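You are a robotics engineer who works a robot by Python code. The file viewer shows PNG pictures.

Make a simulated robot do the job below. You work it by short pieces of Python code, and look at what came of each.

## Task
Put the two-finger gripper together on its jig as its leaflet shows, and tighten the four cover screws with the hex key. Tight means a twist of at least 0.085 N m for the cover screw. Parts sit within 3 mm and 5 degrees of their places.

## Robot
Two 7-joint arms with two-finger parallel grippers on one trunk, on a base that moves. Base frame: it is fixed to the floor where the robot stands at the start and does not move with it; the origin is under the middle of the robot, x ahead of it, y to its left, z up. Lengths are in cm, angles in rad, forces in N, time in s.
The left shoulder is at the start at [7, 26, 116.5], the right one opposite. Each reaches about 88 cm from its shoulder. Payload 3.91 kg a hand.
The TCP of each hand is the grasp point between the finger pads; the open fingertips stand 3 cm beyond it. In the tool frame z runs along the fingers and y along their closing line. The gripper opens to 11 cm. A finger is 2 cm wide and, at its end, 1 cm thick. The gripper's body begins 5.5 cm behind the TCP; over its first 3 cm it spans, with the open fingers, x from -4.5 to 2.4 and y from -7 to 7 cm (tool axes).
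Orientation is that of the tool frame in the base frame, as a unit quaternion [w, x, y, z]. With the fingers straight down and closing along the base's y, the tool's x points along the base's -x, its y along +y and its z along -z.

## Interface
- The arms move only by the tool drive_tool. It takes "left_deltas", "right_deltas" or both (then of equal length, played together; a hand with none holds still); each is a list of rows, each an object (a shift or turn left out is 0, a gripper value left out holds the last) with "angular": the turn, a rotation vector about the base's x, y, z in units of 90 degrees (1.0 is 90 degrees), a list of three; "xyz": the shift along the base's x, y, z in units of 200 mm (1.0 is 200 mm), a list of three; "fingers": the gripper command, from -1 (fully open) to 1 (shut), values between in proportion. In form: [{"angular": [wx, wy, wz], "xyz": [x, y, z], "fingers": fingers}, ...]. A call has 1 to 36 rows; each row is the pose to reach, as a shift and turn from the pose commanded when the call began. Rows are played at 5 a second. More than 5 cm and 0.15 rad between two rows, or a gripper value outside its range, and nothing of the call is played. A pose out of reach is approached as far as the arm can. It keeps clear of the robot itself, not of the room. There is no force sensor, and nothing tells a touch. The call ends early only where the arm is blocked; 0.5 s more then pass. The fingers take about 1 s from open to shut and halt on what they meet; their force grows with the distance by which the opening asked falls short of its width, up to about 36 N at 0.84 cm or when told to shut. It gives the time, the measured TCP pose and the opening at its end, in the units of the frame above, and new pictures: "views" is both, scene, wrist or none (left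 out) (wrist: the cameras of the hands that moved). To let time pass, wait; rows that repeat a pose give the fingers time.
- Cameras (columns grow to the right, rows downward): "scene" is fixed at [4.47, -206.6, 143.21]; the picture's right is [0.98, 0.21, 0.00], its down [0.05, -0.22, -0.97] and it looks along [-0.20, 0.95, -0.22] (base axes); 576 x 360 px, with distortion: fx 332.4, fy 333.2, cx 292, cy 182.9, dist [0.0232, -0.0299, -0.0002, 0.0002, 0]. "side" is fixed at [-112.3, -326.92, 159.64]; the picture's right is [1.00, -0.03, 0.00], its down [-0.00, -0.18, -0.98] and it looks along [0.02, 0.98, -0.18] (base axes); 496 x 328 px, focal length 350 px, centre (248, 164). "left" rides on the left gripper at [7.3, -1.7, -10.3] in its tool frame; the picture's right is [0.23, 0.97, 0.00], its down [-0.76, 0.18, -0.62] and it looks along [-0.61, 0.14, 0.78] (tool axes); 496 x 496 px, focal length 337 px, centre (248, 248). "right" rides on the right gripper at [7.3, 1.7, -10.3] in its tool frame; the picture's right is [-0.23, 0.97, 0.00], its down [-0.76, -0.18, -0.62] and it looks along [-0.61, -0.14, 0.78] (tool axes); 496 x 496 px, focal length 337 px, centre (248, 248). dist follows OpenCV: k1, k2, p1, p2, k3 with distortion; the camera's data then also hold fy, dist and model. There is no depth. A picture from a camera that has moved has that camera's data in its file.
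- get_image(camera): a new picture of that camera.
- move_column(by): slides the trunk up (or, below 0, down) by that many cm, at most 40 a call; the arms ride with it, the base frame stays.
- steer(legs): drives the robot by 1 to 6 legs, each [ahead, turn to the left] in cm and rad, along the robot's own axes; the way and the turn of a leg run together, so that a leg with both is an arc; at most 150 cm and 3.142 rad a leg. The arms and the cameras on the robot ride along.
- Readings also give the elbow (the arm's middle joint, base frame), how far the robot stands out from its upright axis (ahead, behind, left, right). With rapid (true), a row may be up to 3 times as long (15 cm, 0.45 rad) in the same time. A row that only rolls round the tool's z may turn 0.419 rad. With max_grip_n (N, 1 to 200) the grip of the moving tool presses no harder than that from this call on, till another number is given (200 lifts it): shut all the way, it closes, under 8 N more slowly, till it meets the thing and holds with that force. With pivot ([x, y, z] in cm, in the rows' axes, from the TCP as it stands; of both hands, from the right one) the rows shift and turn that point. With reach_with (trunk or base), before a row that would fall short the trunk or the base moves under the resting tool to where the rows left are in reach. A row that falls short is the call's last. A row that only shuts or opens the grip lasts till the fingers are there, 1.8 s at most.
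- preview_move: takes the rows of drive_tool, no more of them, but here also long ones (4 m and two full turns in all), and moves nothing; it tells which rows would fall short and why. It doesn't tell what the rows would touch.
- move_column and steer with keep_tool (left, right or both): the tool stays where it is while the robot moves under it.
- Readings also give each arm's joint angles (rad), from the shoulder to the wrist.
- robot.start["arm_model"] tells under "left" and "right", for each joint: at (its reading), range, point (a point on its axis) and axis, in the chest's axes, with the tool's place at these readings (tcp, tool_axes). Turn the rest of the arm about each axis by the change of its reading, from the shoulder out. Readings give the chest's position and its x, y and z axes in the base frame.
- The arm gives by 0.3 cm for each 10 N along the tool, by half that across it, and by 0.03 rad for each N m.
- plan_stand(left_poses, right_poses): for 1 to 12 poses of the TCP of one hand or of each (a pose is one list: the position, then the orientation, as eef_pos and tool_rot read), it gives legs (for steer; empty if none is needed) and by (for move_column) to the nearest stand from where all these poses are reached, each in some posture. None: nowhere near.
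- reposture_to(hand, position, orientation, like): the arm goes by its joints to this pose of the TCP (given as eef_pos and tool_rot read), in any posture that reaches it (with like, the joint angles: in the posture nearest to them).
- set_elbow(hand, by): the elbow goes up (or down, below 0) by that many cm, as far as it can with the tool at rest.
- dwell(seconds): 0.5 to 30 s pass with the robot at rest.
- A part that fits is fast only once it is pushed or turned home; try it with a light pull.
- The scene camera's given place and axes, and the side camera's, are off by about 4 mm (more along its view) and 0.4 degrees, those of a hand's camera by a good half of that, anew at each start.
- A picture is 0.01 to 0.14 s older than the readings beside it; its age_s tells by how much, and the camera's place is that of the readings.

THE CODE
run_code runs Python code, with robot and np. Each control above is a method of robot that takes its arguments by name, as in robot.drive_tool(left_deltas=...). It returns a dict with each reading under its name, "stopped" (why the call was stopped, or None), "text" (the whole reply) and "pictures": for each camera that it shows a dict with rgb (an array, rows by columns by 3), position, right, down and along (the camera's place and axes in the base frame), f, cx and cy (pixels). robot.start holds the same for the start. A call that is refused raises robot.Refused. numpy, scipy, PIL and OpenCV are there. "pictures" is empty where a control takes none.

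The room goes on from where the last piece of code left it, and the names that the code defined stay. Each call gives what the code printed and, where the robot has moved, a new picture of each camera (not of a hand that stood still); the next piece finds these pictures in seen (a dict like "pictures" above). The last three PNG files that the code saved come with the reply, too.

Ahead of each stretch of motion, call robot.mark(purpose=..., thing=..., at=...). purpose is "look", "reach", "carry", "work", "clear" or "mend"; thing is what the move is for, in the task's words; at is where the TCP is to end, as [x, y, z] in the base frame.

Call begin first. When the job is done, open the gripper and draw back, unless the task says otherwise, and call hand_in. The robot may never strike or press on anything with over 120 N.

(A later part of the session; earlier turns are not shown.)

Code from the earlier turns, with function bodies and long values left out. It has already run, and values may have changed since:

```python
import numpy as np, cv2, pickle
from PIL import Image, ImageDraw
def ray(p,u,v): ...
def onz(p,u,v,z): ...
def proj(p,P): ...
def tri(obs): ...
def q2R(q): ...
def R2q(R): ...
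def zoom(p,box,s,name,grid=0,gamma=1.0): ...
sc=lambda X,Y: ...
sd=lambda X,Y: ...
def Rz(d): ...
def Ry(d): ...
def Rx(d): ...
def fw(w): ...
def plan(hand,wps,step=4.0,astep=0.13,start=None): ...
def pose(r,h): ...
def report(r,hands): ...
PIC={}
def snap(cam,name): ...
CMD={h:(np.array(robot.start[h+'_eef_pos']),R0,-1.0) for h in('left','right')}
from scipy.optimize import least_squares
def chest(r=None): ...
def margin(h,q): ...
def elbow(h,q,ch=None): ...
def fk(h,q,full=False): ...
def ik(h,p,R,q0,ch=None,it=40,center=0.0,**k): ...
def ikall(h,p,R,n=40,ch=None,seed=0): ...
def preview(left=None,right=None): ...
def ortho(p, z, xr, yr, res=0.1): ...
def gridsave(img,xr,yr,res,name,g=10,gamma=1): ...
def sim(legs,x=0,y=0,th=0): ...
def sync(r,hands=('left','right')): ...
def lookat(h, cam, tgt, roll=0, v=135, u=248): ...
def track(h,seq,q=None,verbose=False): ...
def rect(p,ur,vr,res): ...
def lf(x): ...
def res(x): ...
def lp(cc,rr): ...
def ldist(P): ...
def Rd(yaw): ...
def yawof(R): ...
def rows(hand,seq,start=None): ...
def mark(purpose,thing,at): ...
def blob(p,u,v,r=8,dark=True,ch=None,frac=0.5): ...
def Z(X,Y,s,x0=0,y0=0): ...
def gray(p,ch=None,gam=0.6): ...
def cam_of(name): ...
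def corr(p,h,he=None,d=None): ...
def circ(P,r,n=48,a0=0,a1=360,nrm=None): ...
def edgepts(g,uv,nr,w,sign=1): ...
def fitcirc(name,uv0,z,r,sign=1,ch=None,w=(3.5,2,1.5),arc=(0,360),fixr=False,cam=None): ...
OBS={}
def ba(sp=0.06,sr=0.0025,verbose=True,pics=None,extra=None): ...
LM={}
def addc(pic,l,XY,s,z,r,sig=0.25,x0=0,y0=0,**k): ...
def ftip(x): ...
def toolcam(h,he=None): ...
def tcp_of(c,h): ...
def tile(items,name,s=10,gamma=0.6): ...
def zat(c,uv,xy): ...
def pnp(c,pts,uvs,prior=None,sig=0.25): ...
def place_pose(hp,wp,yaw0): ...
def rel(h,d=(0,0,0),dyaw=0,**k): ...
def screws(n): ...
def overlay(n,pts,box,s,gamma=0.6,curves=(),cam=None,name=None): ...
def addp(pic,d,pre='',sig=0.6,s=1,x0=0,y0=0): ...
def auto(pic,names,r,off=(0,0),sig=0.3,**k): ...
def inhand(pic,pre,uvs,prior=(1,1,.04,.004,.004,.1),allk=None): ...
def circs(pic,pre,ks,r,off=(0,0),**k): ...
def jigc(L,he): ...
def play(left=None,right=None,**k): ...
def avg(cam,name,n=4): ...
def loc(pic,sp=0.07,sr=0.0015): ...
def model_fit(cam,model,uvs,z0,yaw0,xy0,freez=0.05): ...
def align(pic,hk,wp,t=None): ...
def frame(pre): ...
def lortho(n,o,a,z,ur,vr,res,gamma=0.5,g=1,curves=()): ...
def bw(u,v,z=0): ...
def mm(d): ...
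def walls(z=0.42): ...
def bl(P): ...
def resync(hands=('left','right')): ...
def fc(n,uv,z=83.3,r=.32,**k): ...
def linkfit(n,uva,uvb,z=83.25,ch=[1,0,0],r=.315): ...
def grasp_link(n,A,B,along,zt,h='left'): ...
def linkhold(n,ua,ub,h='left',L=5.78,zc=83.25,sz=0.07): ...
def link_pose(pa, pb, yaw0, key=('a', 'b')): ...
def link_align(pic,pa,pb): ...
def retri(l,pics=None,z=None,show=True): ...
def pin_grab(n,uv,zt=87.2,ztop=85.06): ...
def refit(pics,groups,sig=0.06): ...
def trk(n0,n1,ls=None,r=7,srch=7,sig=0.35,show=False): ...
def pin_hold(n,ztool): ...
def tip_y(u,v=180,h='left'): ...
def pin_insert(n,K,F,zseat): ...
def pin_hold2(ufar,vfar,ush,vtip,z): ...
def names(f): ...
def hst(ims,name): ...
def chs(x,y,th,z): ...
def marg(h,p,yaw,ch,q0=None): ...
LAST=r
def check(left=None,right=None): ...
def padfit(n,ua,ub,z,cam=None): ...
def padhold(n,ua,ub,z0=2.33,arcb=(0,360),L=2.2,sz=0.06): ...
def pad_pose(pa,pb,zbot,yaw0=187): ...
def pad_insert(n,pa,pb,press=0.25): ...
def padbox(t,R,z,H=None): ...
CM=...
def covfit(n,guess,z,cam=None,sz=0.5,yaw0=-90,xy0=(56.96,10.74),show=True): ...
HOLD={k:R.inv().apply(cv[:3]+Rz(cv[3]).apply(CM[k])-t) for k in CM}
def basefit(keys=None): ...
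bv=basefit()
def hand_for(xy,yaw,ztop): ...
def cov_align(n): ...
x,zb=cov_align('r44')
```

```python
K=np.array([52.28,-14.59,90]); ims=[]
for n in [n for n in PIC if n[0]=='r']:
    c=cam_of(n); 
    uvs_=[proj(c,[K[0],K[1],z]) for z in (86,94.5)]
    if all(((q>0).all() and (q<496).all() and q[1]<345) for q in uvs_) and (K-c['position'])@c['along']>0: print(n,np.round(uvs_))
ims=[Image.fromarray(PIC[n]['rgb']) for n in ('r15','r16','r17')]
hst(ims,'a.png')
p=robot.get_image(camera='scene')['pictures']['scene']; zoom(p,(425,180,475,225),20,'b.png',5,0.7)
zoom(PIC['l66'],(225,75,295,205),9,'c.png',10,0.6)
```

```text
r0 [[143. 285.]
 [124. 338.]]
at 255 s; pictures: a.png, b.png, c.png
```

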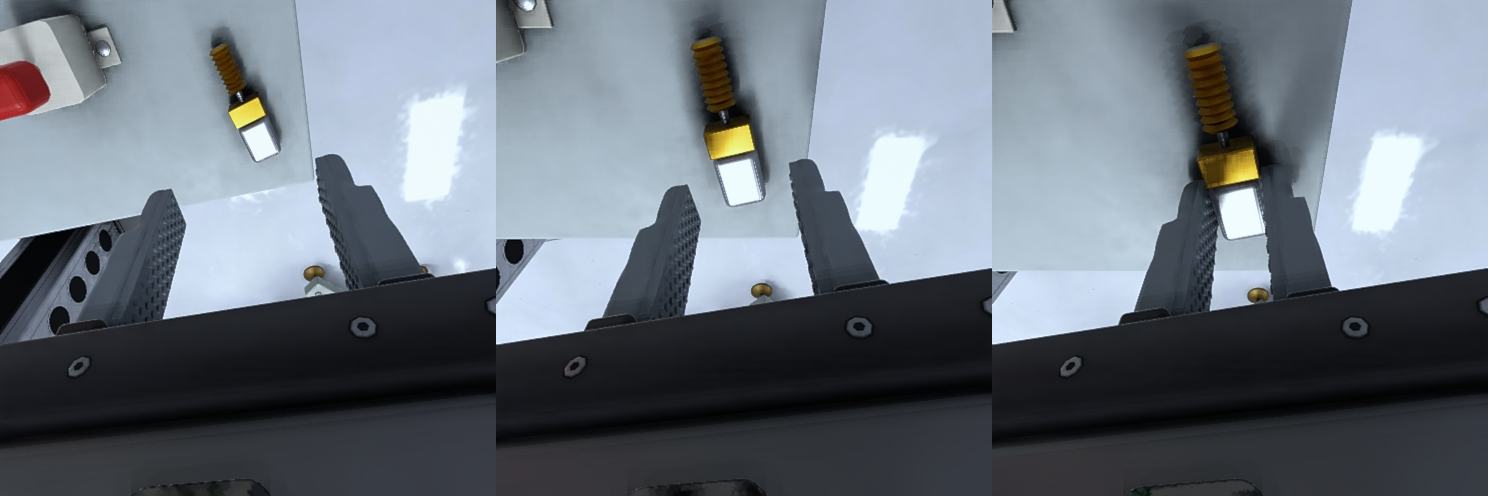

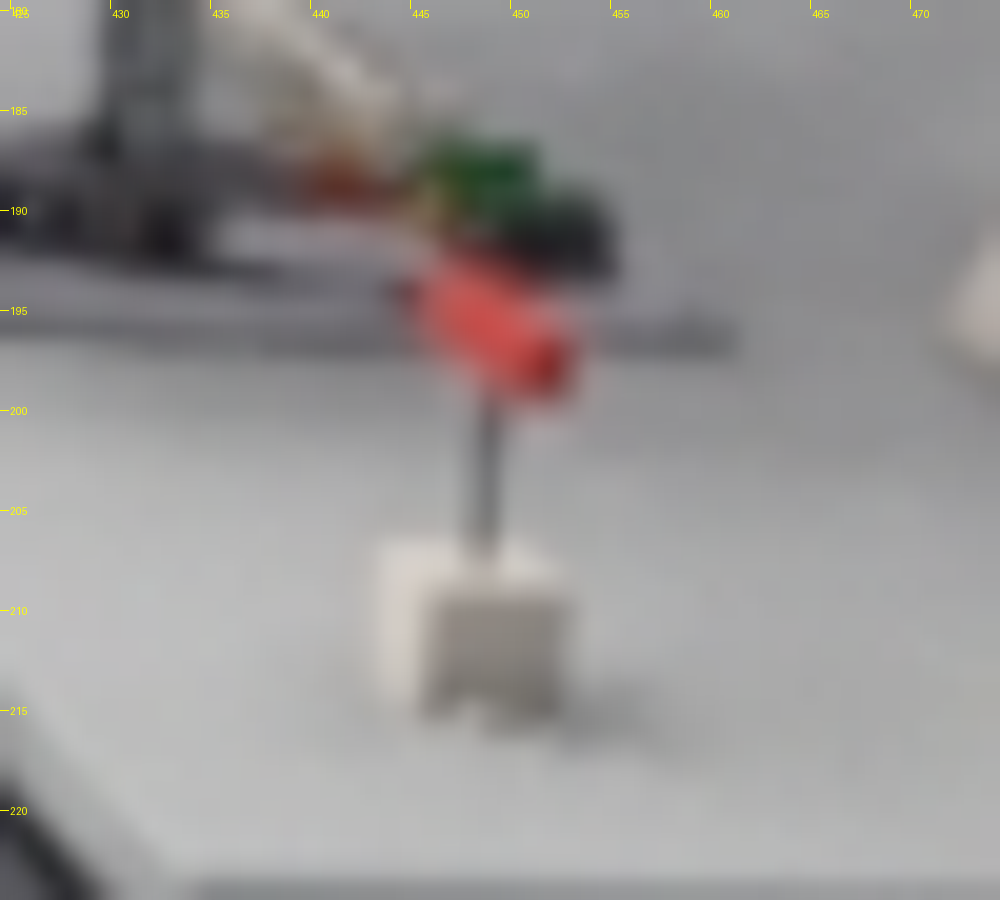

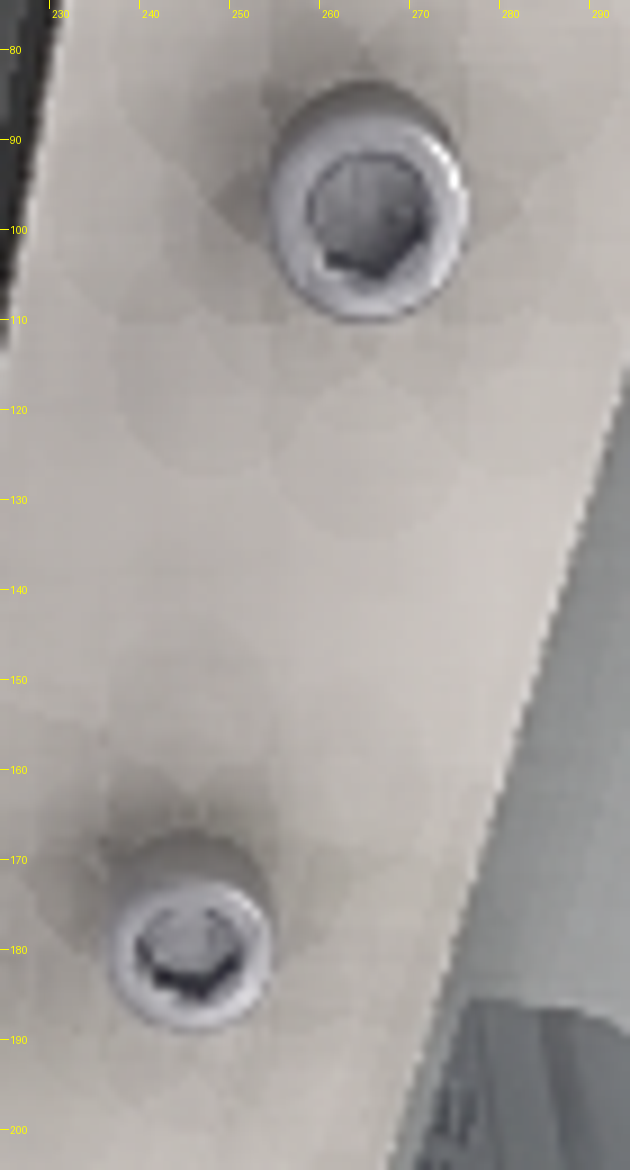

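```python
mark('clear','cover',CMD['right'][0]+[1,-1.5,6.5])
play(right=plan('right',[rel('right',(0,0,0.15)),dict(w=3.3,hold=1),rel('right',(0,0,2.0),step=1.0),rel('right',(0.5,-1.5,6.8),8,step=2.6)]))
avg('right','r46')
pts={k:v for k,v in LM.items() if k[:2] in('Js',)}
pts.update({k:np.r_[LM['B1'+k][:2],85.85] for k in CM})
overlay('r46',pts,(60,0,440,300),4,gamma=0.5,name='a.png')
```

```text
right t 257.4 err [ 0.21  0.05 -0.03] w 3.35 q [1.42, -0.04, -2.0, 1.84, -1.2, -0.27, 0.15] 
r46 tcp [52.105 31.668 95.861] -cmd [ 0.166 -0.004  0.099] yaw -165.49 z [0.007 0.003]
at 257 s; pictures: scene, right, side, a.png
```

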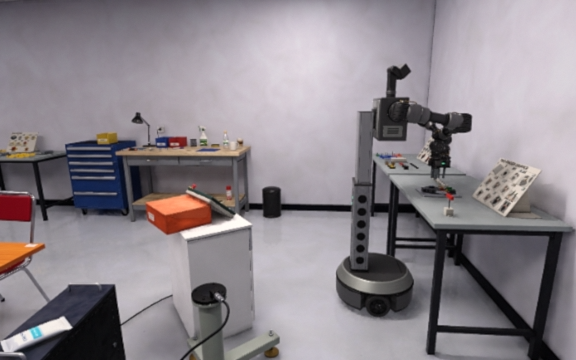

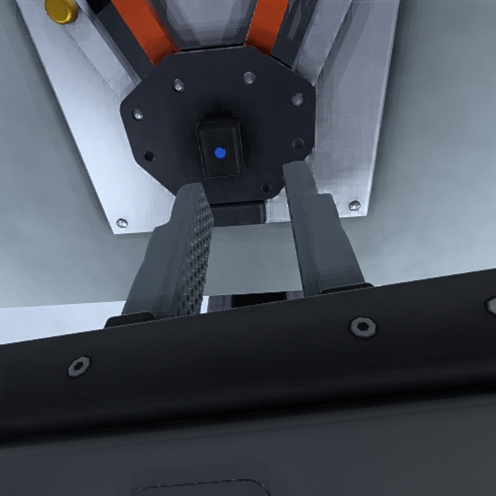

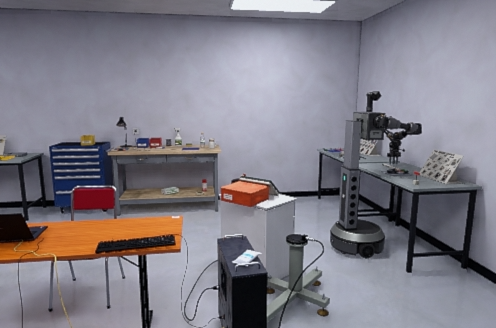

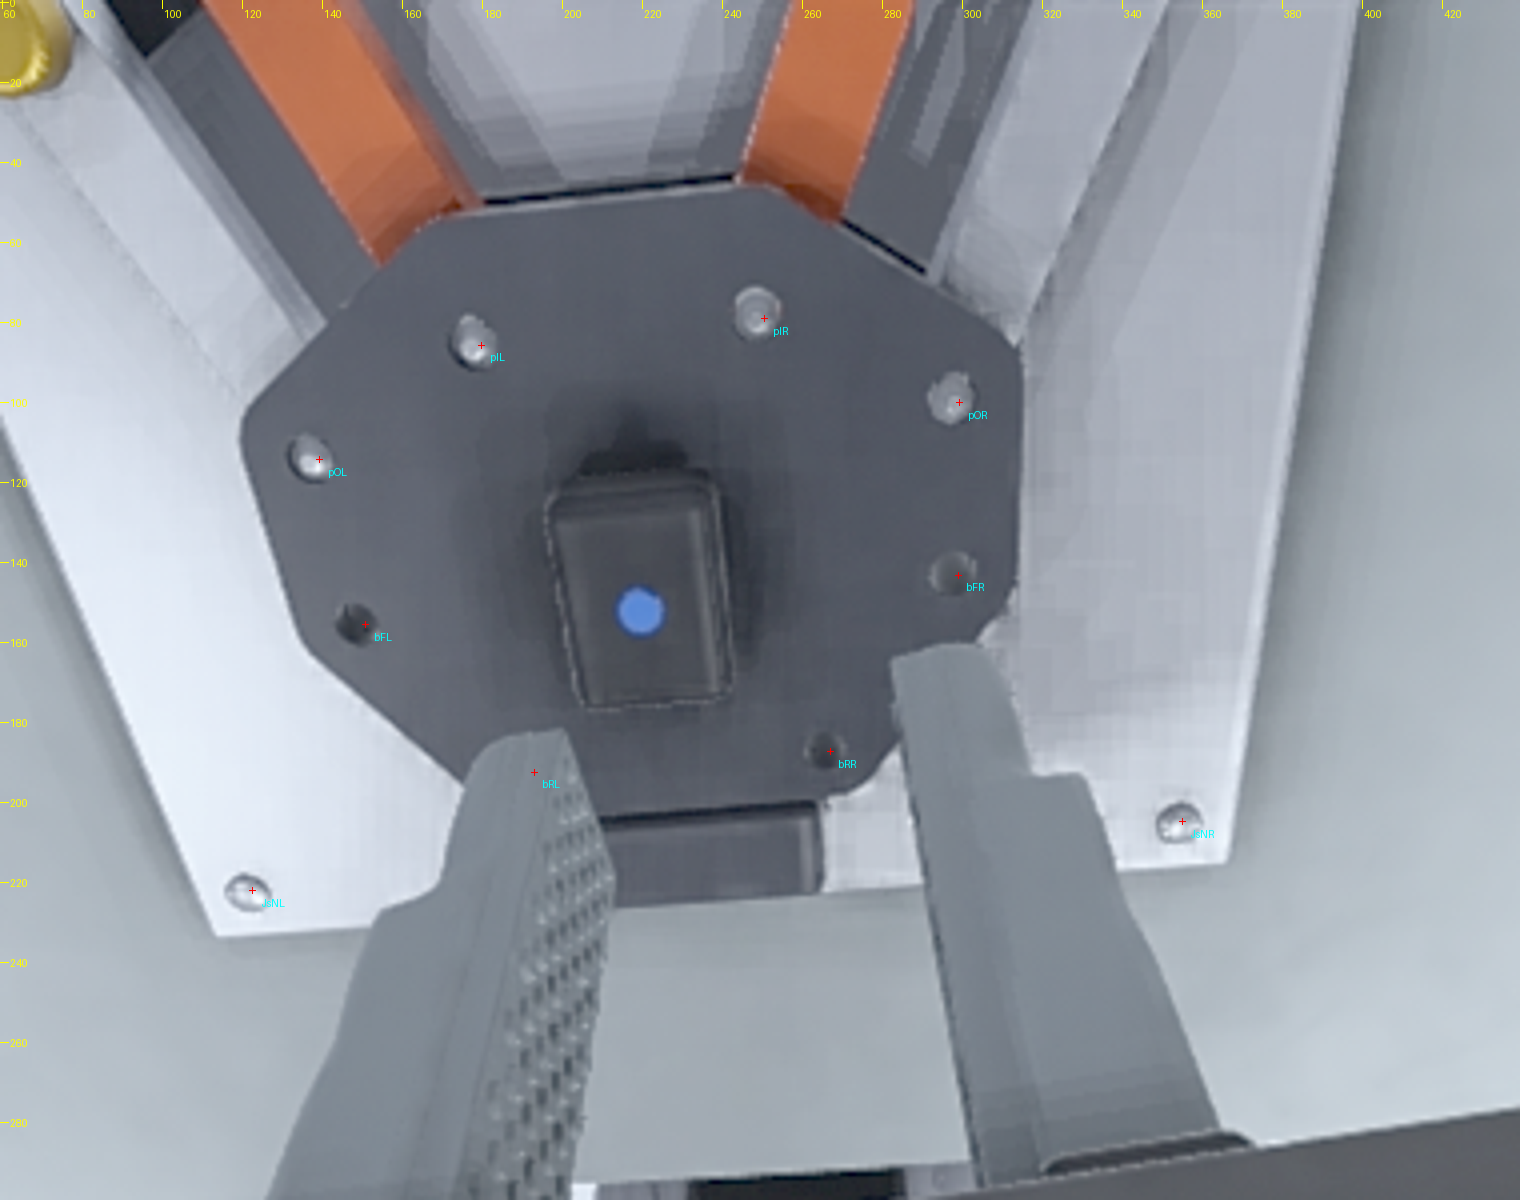

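```python
addp('r46',{'JsNL':(248,892),'JsNR':(1179,823)},'',0.4,4,60,0)
for k,XY in {'pIL':(473,343),'pIR':(757,314),'pOL':(311,458),'pOR':(951,398),'bFL':(356,624),'bFR':(953,573),'bRR':(825,751)}.items():
    LM['C'+k]=np.r_[LM['B1'+k][:2],85.85]; addp('r46',{'C'+k:XY},'',0.4,4,60,0)
LM['CbRL']=np.r_[LM['B1bRL'][:2],85.85]
loc('r46')
led=onz(cam_of('r46'),*Z(640,610,4,60,0),85.85+1.546); print('led',led, np.r_[bv[:2],0]+Rz(bv[2]).apply([0.461,0,0]))
LM['Cled']=led; OBS[('r46','Cled')]=(*Z(640,610,4,60,0),0.3)
hp=np.array([52.2,-14.6,100.7])
seq=plan('right',[dict(p=[56.5,12,100.5],R=Rd(225),step=4.3,w=3.6),dict(p=[56.0,-4,101.5],R=Rd(258),step=4.3),dict(p=hp+[0.3,1,0.6],R=Rd(274),step=4.0),dict(p=hp,R=Rd(276),step=1.5)])
print(len(seq),track('right',seq))
if check(right=seq):
    mark('reach','hex key',hp)
    play(right=seq)
    avg('right','r47')
    zoom(PIC['r47'],(130,40,380,320),4,'a.png',10,0.7)
```

```text
loc r46 [-0.046 -0.095 -0.077] [-0.   -0.01 -0.03] res {'JsNL': 0.57, 'JsNR': 0.48, 'CpIL': 0.16, 'CpIR': 0.48, 'CpOL': 0.15, 'CpOR': 0.81, 'CbFL': 0.4, 'CbFR': 0.19, 'CbRR': 0.2} tcp [52.058 31.573 95.784] -cmd [ 0.12  -0.098  0.022]
led [51.631 33.112 87.396] [51.632 33.108  0.   ]
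14 (array([ 1.613,  1.364, -2.101,  2.166, -1.152, -0.259, -2.399]), np.float64(0.28124319825198496), np.float64(0.0011763755385046496))
every row is in reach
right t 260.9 err [ 0.17 -0.05 -0.07] w 3.64 q [1.67, 1.36, -2.16, 2.16, -1.14, -0.24, -2.39] 
r47 tcp [ 52.344 -14.549 100.592] -cmd [ 0.144  0.051 -0.108] yaw -84.23 z [-0.005  0.004]
at 261 s; pictures: scene, right, side, a.png
```

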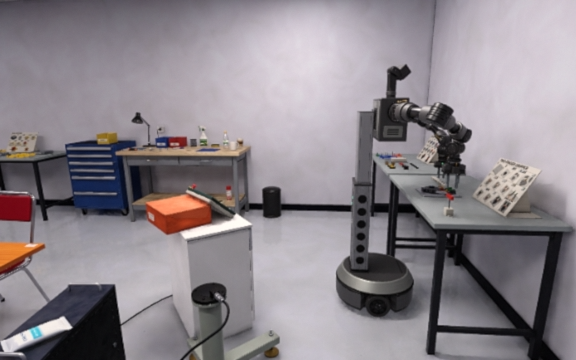

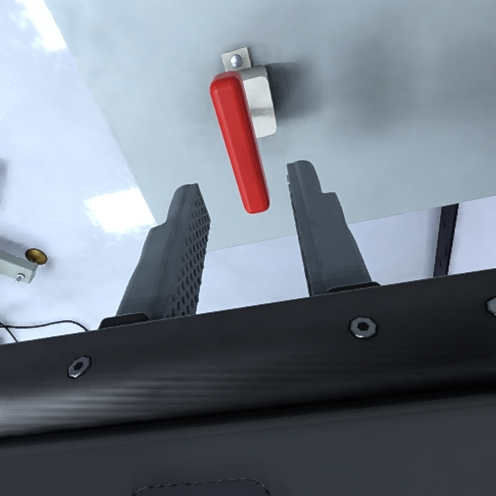

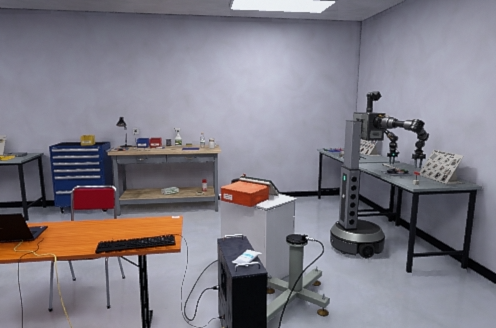

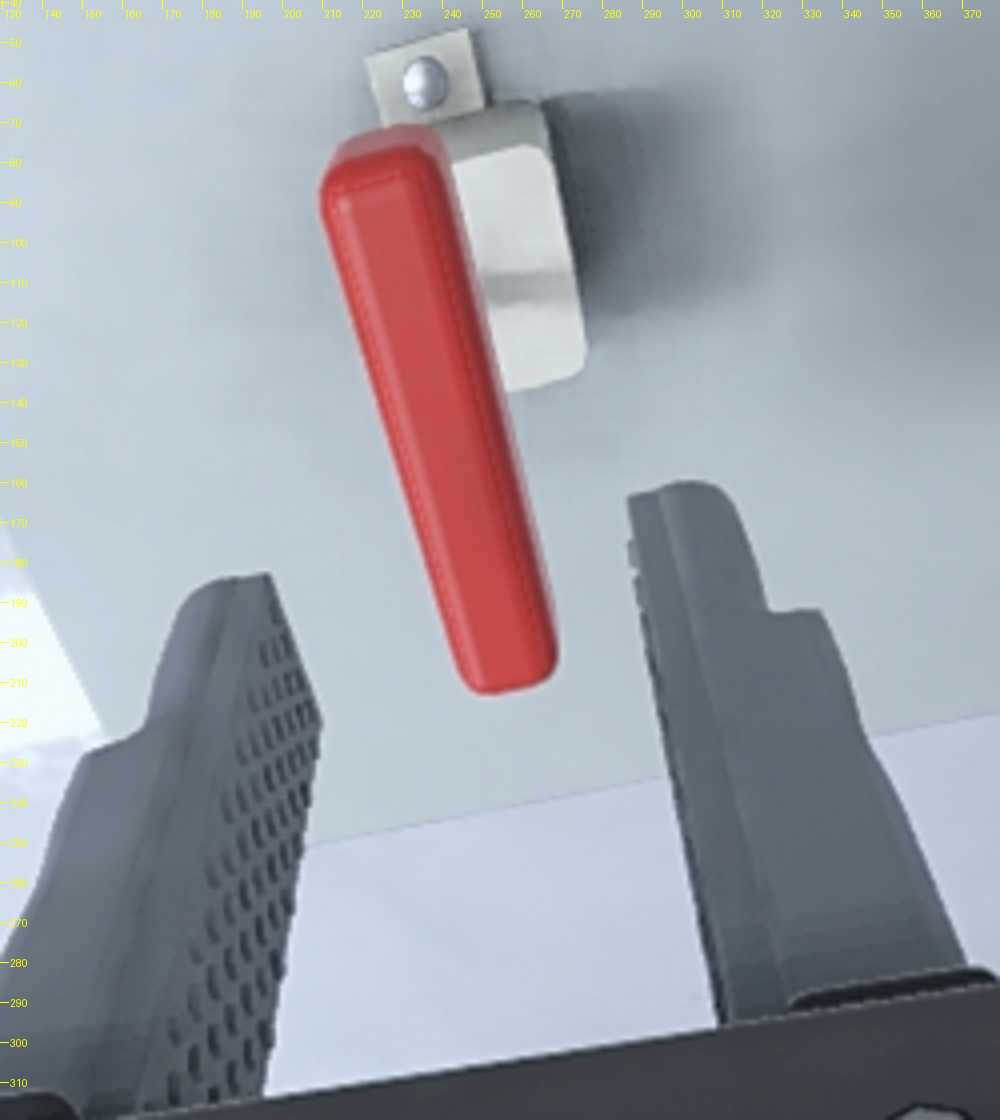

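```python
avg('left','l67',6)
c=cam_of('l67')
print({k:v for k,v in LM.items() if k[0] in 'SRK'})
for uv in ((245.7,180.3),(265.5,98.4)):
    for ch,r,sg in ((None,0.46,0),(None,0.28,1)):
        q=fitcirc('l67',uv,84.3,r,sign=sg,w=(2,1.5)); print(q, onz(c,*q[0],84.3))
for uv in ((231.5,233.3),(220,281)):
    q=fitcirc('l67',uv,83.5,0.3); print('hole',q,onz(c,*q[0],83.5))
o=onz(c,245.7,180.3,84.3); o3=onz(c,265.5,98.4,84.3)
hst([lortho('l67',o*[1,1,0],0,84.3,(-0.9,0.9),(-0.9,0.9),0.003,g=0.2,gamma=0.8),lortho('l67',o3*[1,1,0],0,84.3,(-0.9,0.9),(-0.9,0.9),0.003,g=0.2,gamma=0.8)],'a.png')
zoom(PIC['l65'],(80,200,140,290),10,'b.png',10,0.6)
```

```text
l67 tcp [64.025 65.732 89.206] -cmd [ 0.195 -0.048 -0.094] yaw 96.02 z [ 0.    -0.002]
{'S1': array([65.204, 53.834, 84.464]), 'S2': array([64.754, 57.824, 84.394]), 'K1b': array([59.616, 38.549, 85.07 ]), 'K2b': array([60.708, 29.832, 85.07 ])}
(array([246.765, 180.569]), np.float64(0.4456860445871743), 0.16283062299154438, 48) [63.832 65.836 84.3  ]
(array([246.57, 180.39]), np.float64(0.30108654474278135), 0.21883801346218656, 44) [63.845 65.83  84.3  ]
(array([266.749,  98.563]), np.float64(0.45861500096750485), 0.11473870484073675, 48) [64.305 61.827 84.3  ]
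(array([266.414,  98.135]), np.float64(0.30063706769823034), 0.21905672033799523, 48) [64.325 61.816 84.3  ]
hole (array([231.823, 233.667]), np.float64(0.3308560156730676), 0.09848922439183179, 48) [63.389 69.826 83.5  ]
hole (array([220.371, 280.998]), np.float64(0.3236135005238492), 0.10735077527801448, 48) [62.927 73.818 83.5  ]
at 261 s; pictures: a.png, b.png
```

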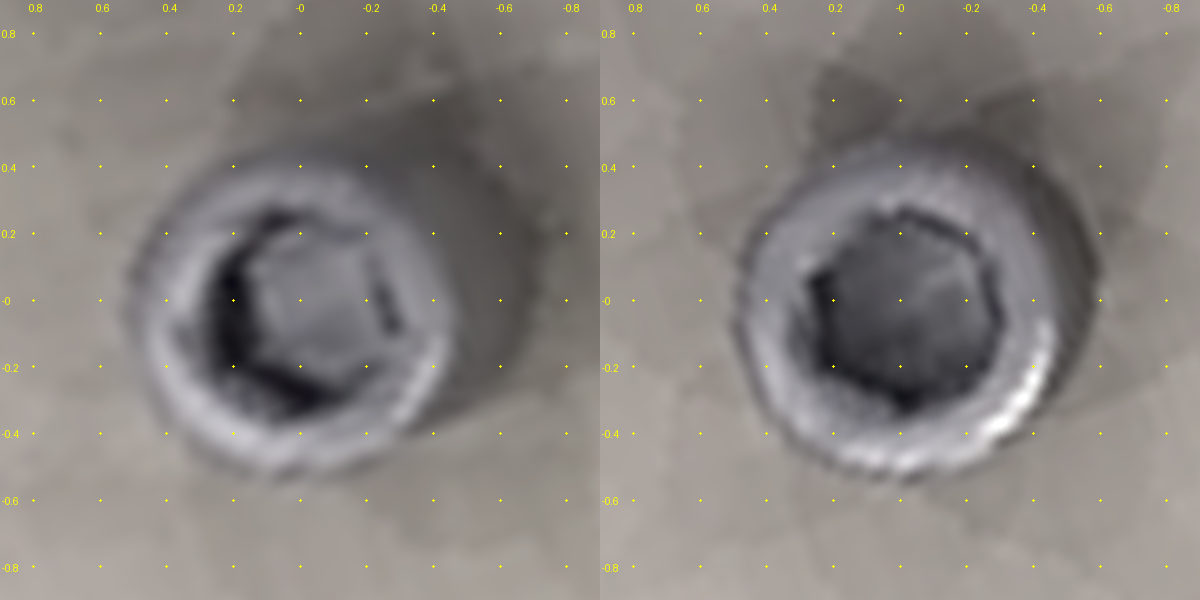

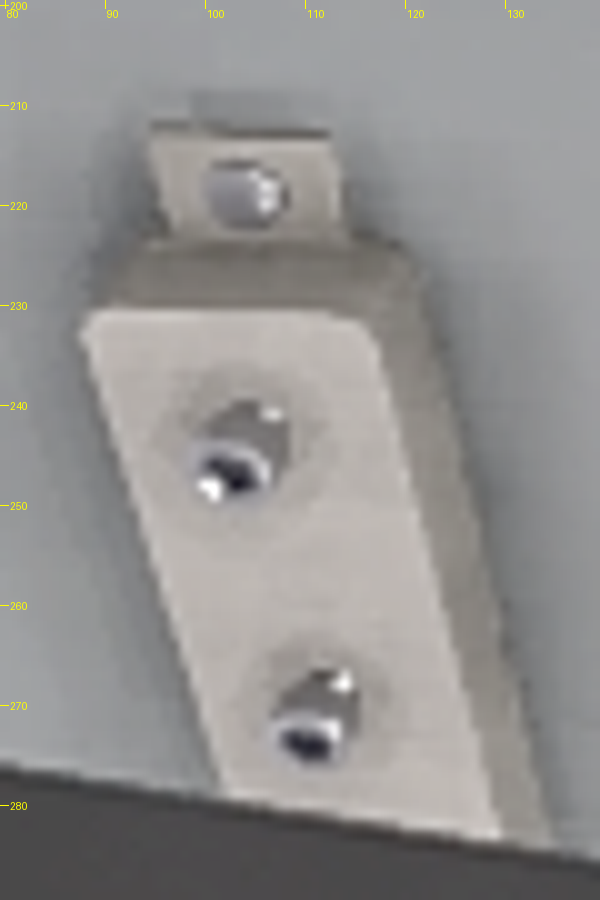

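```python
def screw_grab(n,uv,dist=4.84,depth=0.52):
    tc=toolcam('left'); t,R=tcp_of(cam_of(n),'left')
    q=fitcirc(n,uv,t[2]-dist,0.46,sign=0,w=(2,1.5)); q2=fitcirc(n,uv,t[2]-dist,0.29,sign=1,w=(2,1.5)); print(q,q2)
    uvm=(q[0]+q2[0])/2
    if np.linalg.norm(uvm-uv)>1.5: uvm=np.array(uv); print('using given pixel')
    P=onz(tc,*uvm,dist); d=R.apply(P-[0,0,2.86-depth]); print('in tool',P,'move',d)
    assert np.abs(d[:2]).max()<0.6
    mark('reach','cover screw',CMD['left'][0]+d)
    play(left=plan('left',[rel('left',d,step=1.3),dict(w=0)]))
screw_grab('l67',(246.7,180.5))
avg('left','l68')
zoom(PIC['l68'],(215,160,285,230),12,'a.png',10,0.6)
```

```text
(array([246.774, 180.58 ]), np.float64(0.44404915491896385), 0.16183657347093935, 48) (array([246.586, 180.423]), np.float64(0.30091968397559593), 0.2829040305363269, 44)
in tool [-0.098  0.167  4.84 ] move [-0.176  0.075 -2.5  ]
left t 262.4 err [ 0.1  -0.15 -0.08] w 0.88 q [1.35, 0.56, -2.16, 1.39, -0.85, -0.06, -2.27] 
l68 tcp [63.805 65.731 86.732] -cmd [ 0.151 -0.124 -0.068] yaw 96.05 z [-0.  0.]
at 262 s; pictures: scene, left, side, a.png
```

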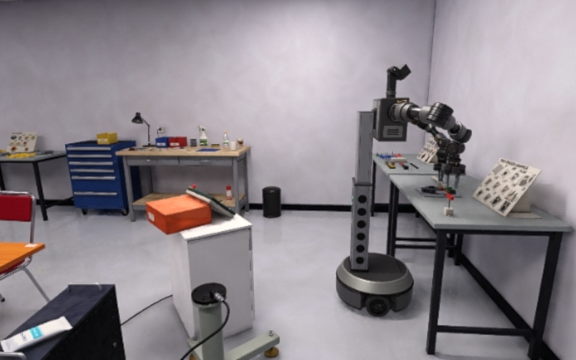

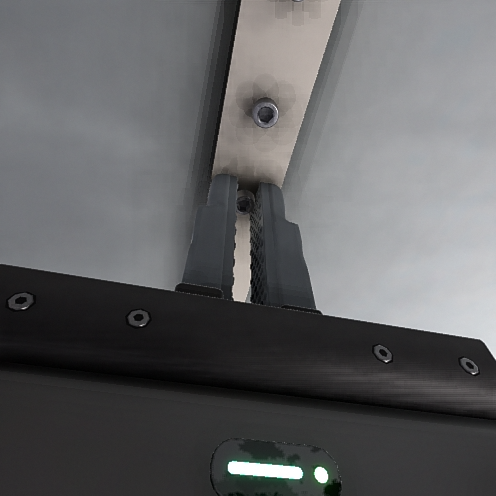

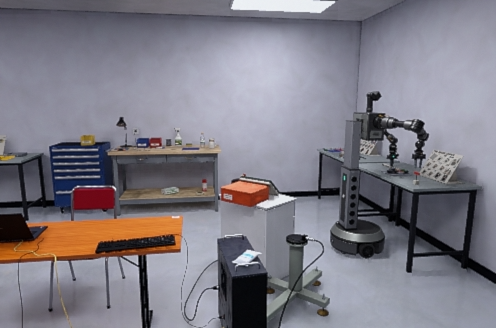

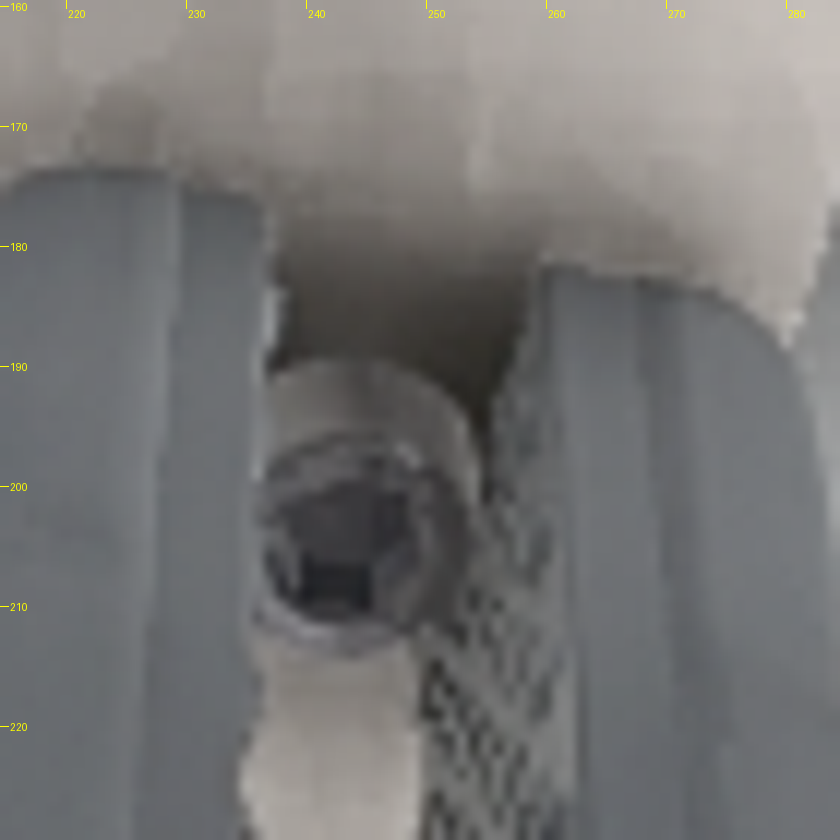

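```python
def screw_carry(key,ztip=4.45,yaw=96,off=(0,0)):
    K=LM['C'+key]; Rg=Rd(yaw); ph=K+[off[0],off[1],0.55+ztip]
    p0=CMD['left'][0]; e=(ph-p0)[:2]; e/=np.linalg.norm(e)
    seq=plan('left',[rel('left',(0,0,1.6),step=.6),dict(p=np.r_[p0[:2]+e*3,92.0],step=3.5),dict(p=np.r_[ph[:2]-e*1.3,93.0],R=Rg,step=4.5),dict(p=ph,step=1.3)])
    if check(left=seq):
        mark('carry','cover screw',ph); play(left=seq); return True
if screw_carry('bFR'):
    avg('left','l69')
    pts={k:v for k,v in LM.items() if k[:2]=='Js' or k[0]=='C'}
    overlay('l69',pts,(90,80,400,320),5,gamma=0.5,name='a.png')
    zoom(PIC['l69'],(215,160,285,230),12,'b.png',10,0.5)
```

```text
every row is in reach
left t 266.7 err [ 0.06 -0.01 -0.04] w 0.88 q [1.28, -0.17, -2.0, 1.58, -1.19, -0.29, -1.37] 
l69 tcp [51.976 28.648 90.735] -cmd [ 0.27   0.138 -0.115] yaw 95.97 z [-0.002  0.001]
at 267 s; pictures: scene, left, side, a.png, b.png
```

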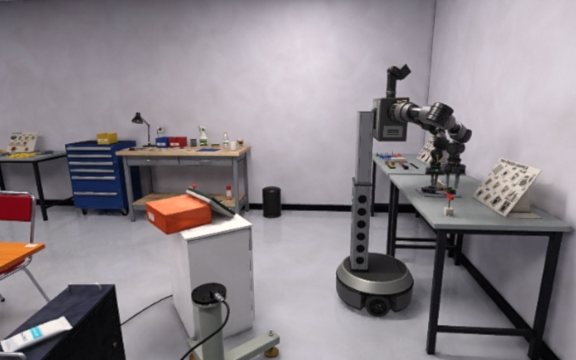

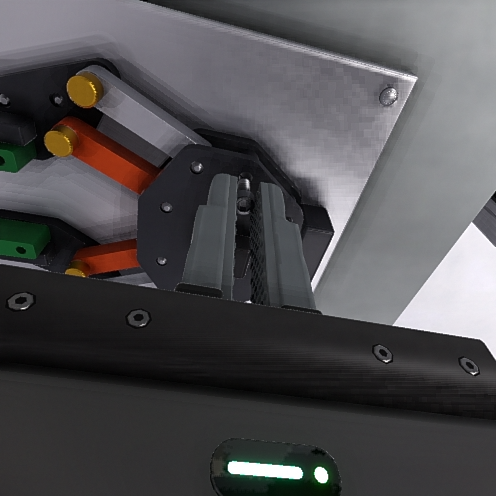

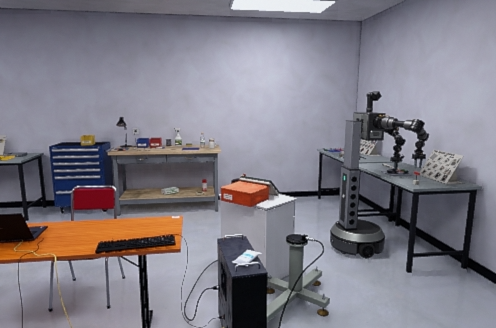

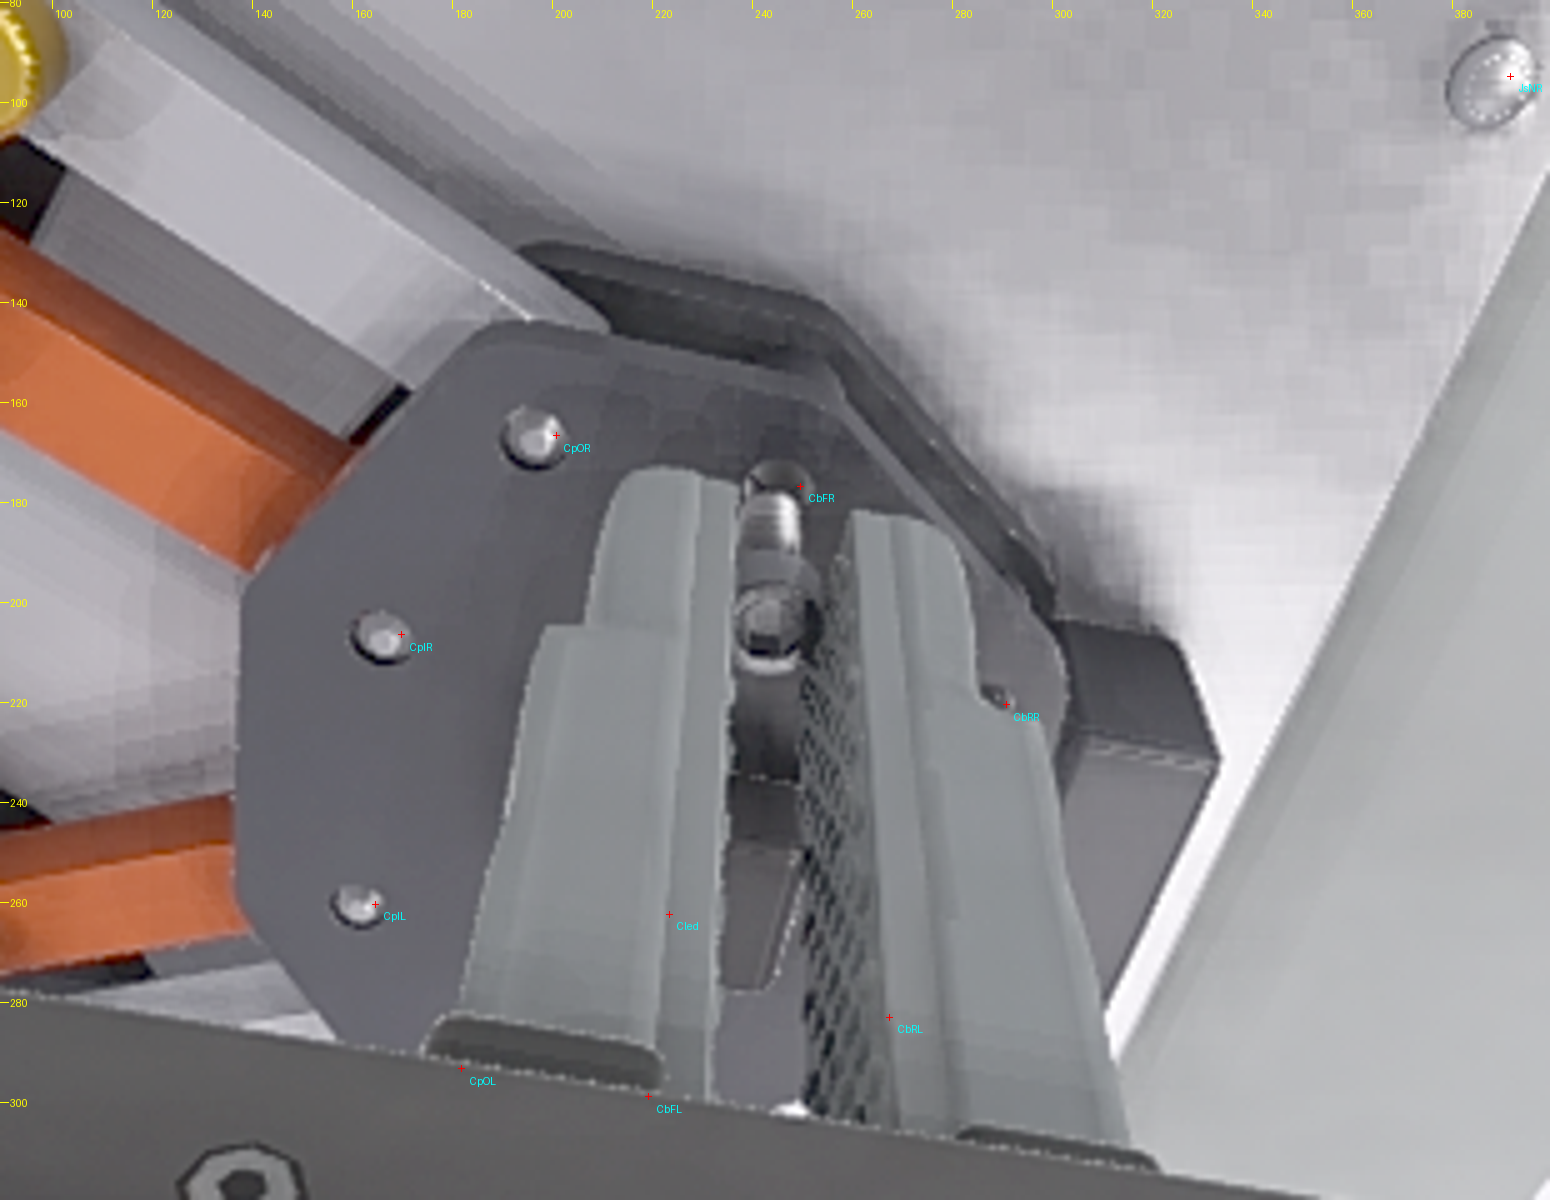

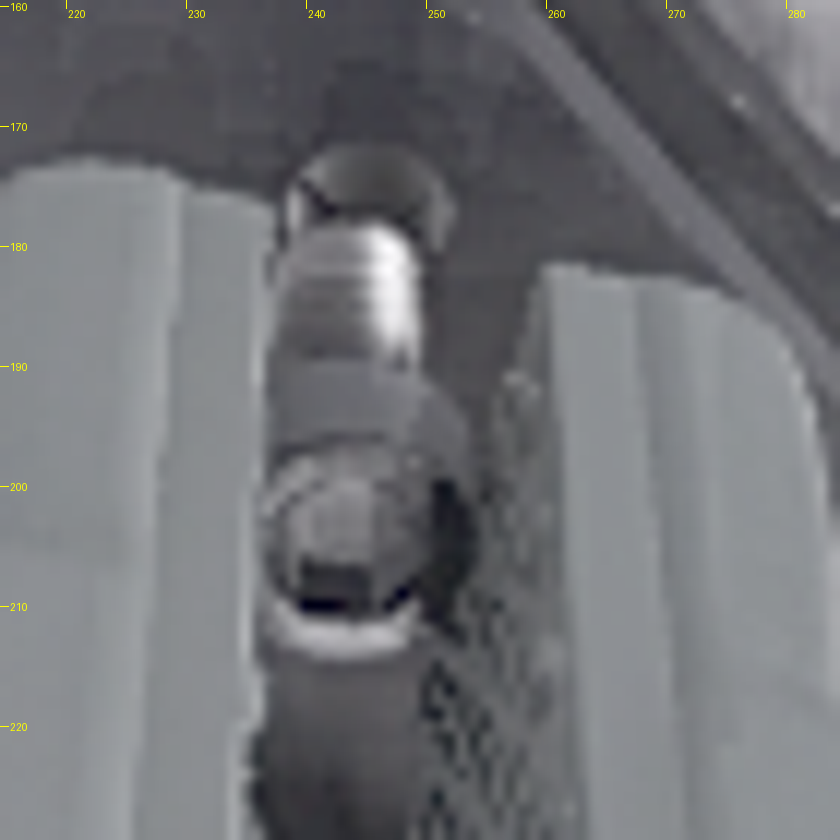

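```python
addp('l69',{'CpOR':(533,438),'CpIR':(381,638),'CpIL':(357,906)},'',0.3,5,90,80); addp('l69',{'JsNR':(1490,82)},'',0.6,5,90,80)
OBS[('l69','CbFR')]=(245.2,177.3,0.4)
loc('l69')
tc=toolcam('left'); zt=2.33
H=onz(tc,243.2,204.8,zt); print('head',H)
e=(tc['position']-H)[:2]; e/=np.linalg.norm(e)
print('head bottom',zat(tc,(244.0,189.3),H[:2]+e*0.46),'tip',zat(tc,(244.2,178.2),H[:2]+e*0.24))
t,R=tcp_of(cam_of('l69'),'left')
cur=[t+R.apply(circ([H[0],H[1],z],r)) for z,r in ((zt,.46),(zt+.6,.46),(zt+2.0,.29))]+[circ(LM['CbFR'],.33)]
overlay('l69',[],(225,165,265,220),20,gamma=0.5,curves=cur,name='a.png')
```

```text
loc l69 [-0.199 -0.093 -0.025] [-0.   -0.    0.01] res {'CpOR': 0.11, 'CpIR': 0.11, 'CpIL': 0.09, 'JsNR': 0.66, 'CbFR': 0.18} tcp [51.777 28.555 90.711] -cmd [ 0.071  0.045 -0.139]
head [-0.045 -0.008  2.33 ]
head bottom 2.9120587368226705 tip 4.437251196387397
at 267 s; pictures: a.png
```

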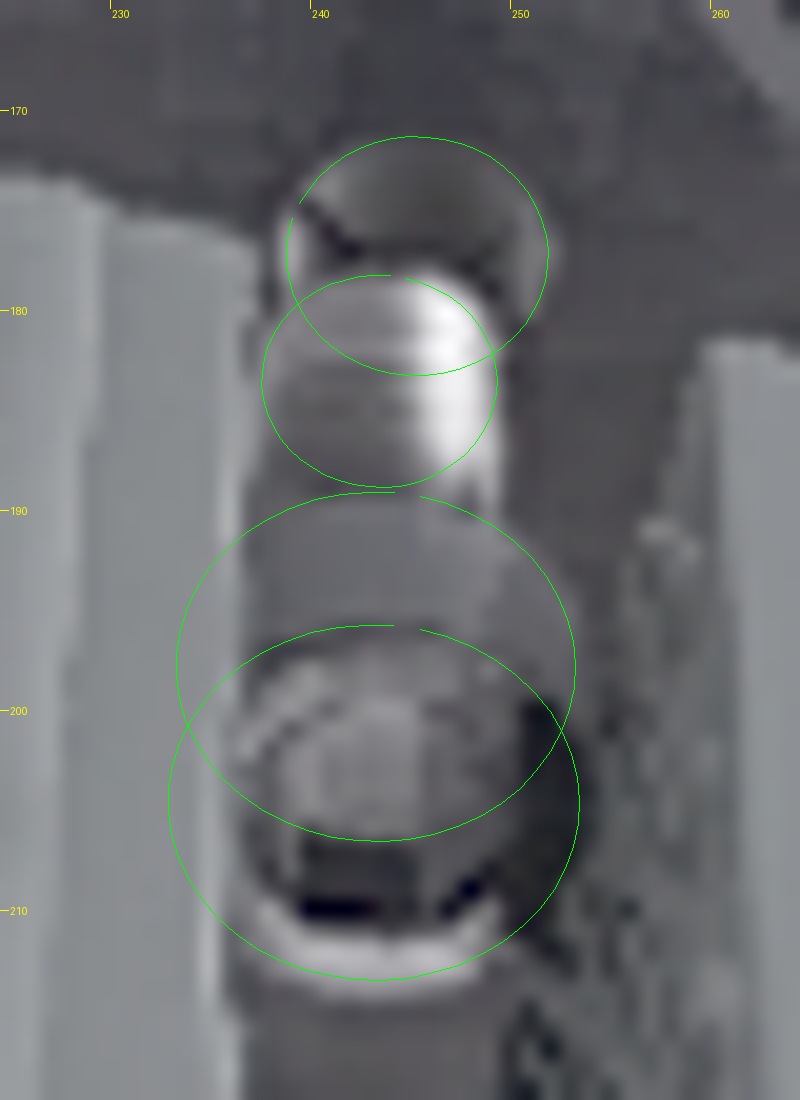

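```python
q=fitcirc('l68',(265.3,112.8),84.4,0.46,sign=0,w=(2,1.5)); print(q)
for z in (2.2,2.3,2.4): print(z,np.linalg.norm(onz(tc,*q[0],z)-onz(tc,243.2,205.0,z)))
def screw_align(n,key):
    t,R=tcp_of(cam_of(n),'left'); T=t+R.apply(HOLD['tip']); d=LM['C'+key]-T; print('tip',T,'shift',d); return d
HOLD={'top':np.array([-0.05,0,2.33]),'tip':np.array([-0.05,0,4.35])}
d=screw_align('l69','bFR')
play(left=plan('left',[rel('left',(d[0],d[1],d[2]+0.2),step=0.3)]))
avg('left','l70'); trk('l69','l70',ls=['CpOR','CpIR','CpIL','JsNR']); loc('l70'); d=screw_align('l70','bFR')
zoom(PIC['l70'],(215,160,285,230),12,'b.png',10,0.5)
```

```text
(array([264.873, 114.789]), np.float64(0.4787197953827986), 0.1614812610726257, 48)
2.2 3.9686677952515836
2.3 3.999521509072067
2.4 4.030375222892552
tip [51.762 28.611 86.361] shift [-0.056 -0.101 -0.511]
left t 267.4 err [ 0.09  0.15 -0.05] w 0.88 q [1.28, -0.18, -2.01, 1.58, -1.19, -0.29, -1.38] 
l70 tcp [51.856 28.58  90.496] -cmd [ 0.206  0.171 -0.043] yaw 96.01 z [-0.002 -0.001]
loc l70 [-0.101 -0.06  -0.05 ] [ 0.01 -0.01  0.02] res {'CpOR': 0.17, 'CpIR': 0.21, 'CpIL': 0.39, 'JsNR': 0.41} tcp [51.755 28.52  90.446] -cmd [ 0.106  0.111 -0.093]
tip [51.742 28.565 86.096] shift [-0.037 -0.055 -0.246]
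at 267 s; pictures: scene, side, b.png
```

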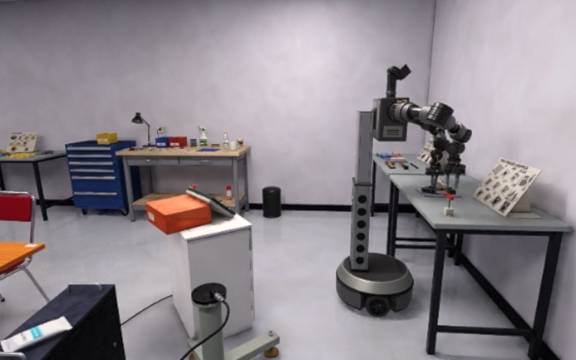

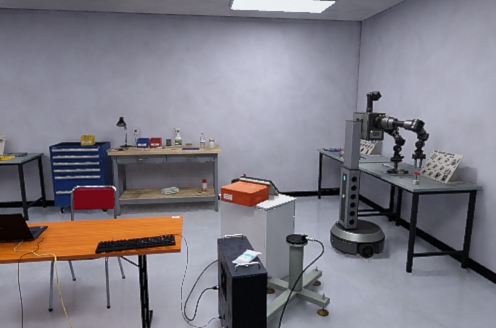

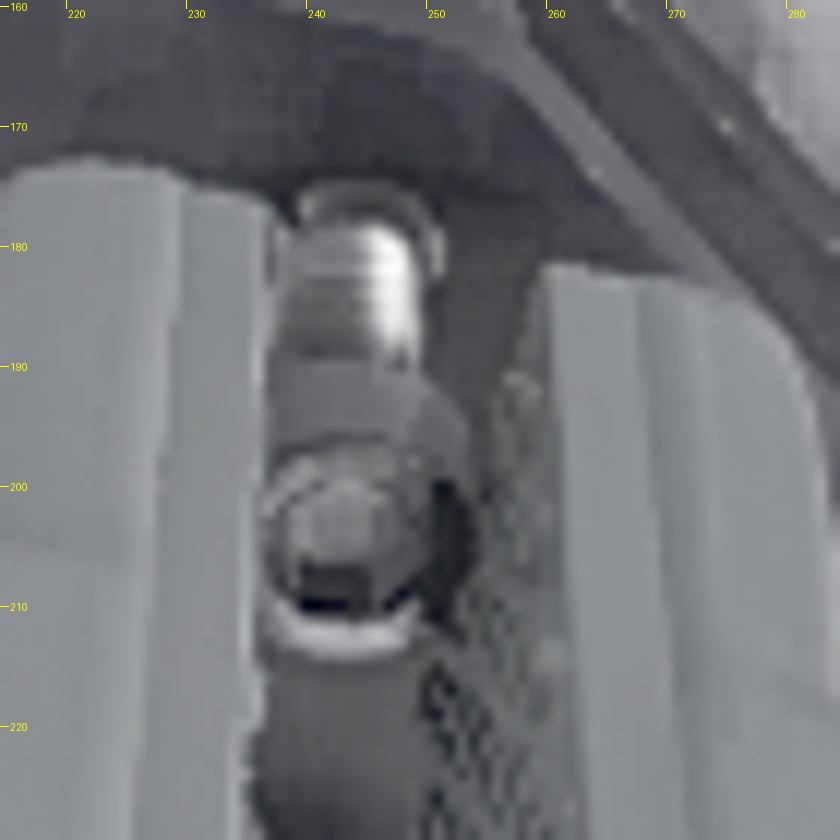

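```python
def zerr(h): return (pose(LAST,h)[0]-CMD[h][0])[2]
play(left=plan('left',[rel('left',(d[0],d[1],-0.1)),rel('left',(d[0],d[1],d[2]-0.5),step=0.2)]))
if zerr('left')<0.2:
    play(left=plan('left',[rel('left',(0,0,-0.5),step=0.2)]))
avg('left','l71'); trk('l69','l71',ls=['CpOR','CpIR','CpIL','JsNR']); loc('l71'); d=screw_align('l71','bFR')
zoom(PIC['l71'],(215,160,285,230),12,'b.png',10,0.5)
```

```text
left t 268.7 err [ 0.1   0.12 -0.05] w 0.88 q [1.26, -0.18, -2.02, 1.55, -1.18, -0.3, -1.4] 
left t 269.9 err [ 0.11  0.14 -0.14] w 0.88 q [1.25, -0.18, -2.03, 1.54, -1.17, -0.3, -1.4] 
l71 tcp [51.743 28.477 89.212] -cmd [ 0.131  0.124 -0.08 ] yaw 96.13 z [-0.004 -0.001]
loc l71 [-0.059 -0.002 -0.071] [ 0.01 -0.01  0.01] res {'CpOR': 0.42, 'CpIR': 0.13, 'CpIL': 0.2, 'JsNR': 0.41} tcp [51.684 28.475 89.142] -cmd [ 0.071  0.121 -0.151]
tip [51.663 28.521 84.792] shift [ 0.042 -0.011  1.058]
at 270 s; pictures: scene, left, side, b.png
```

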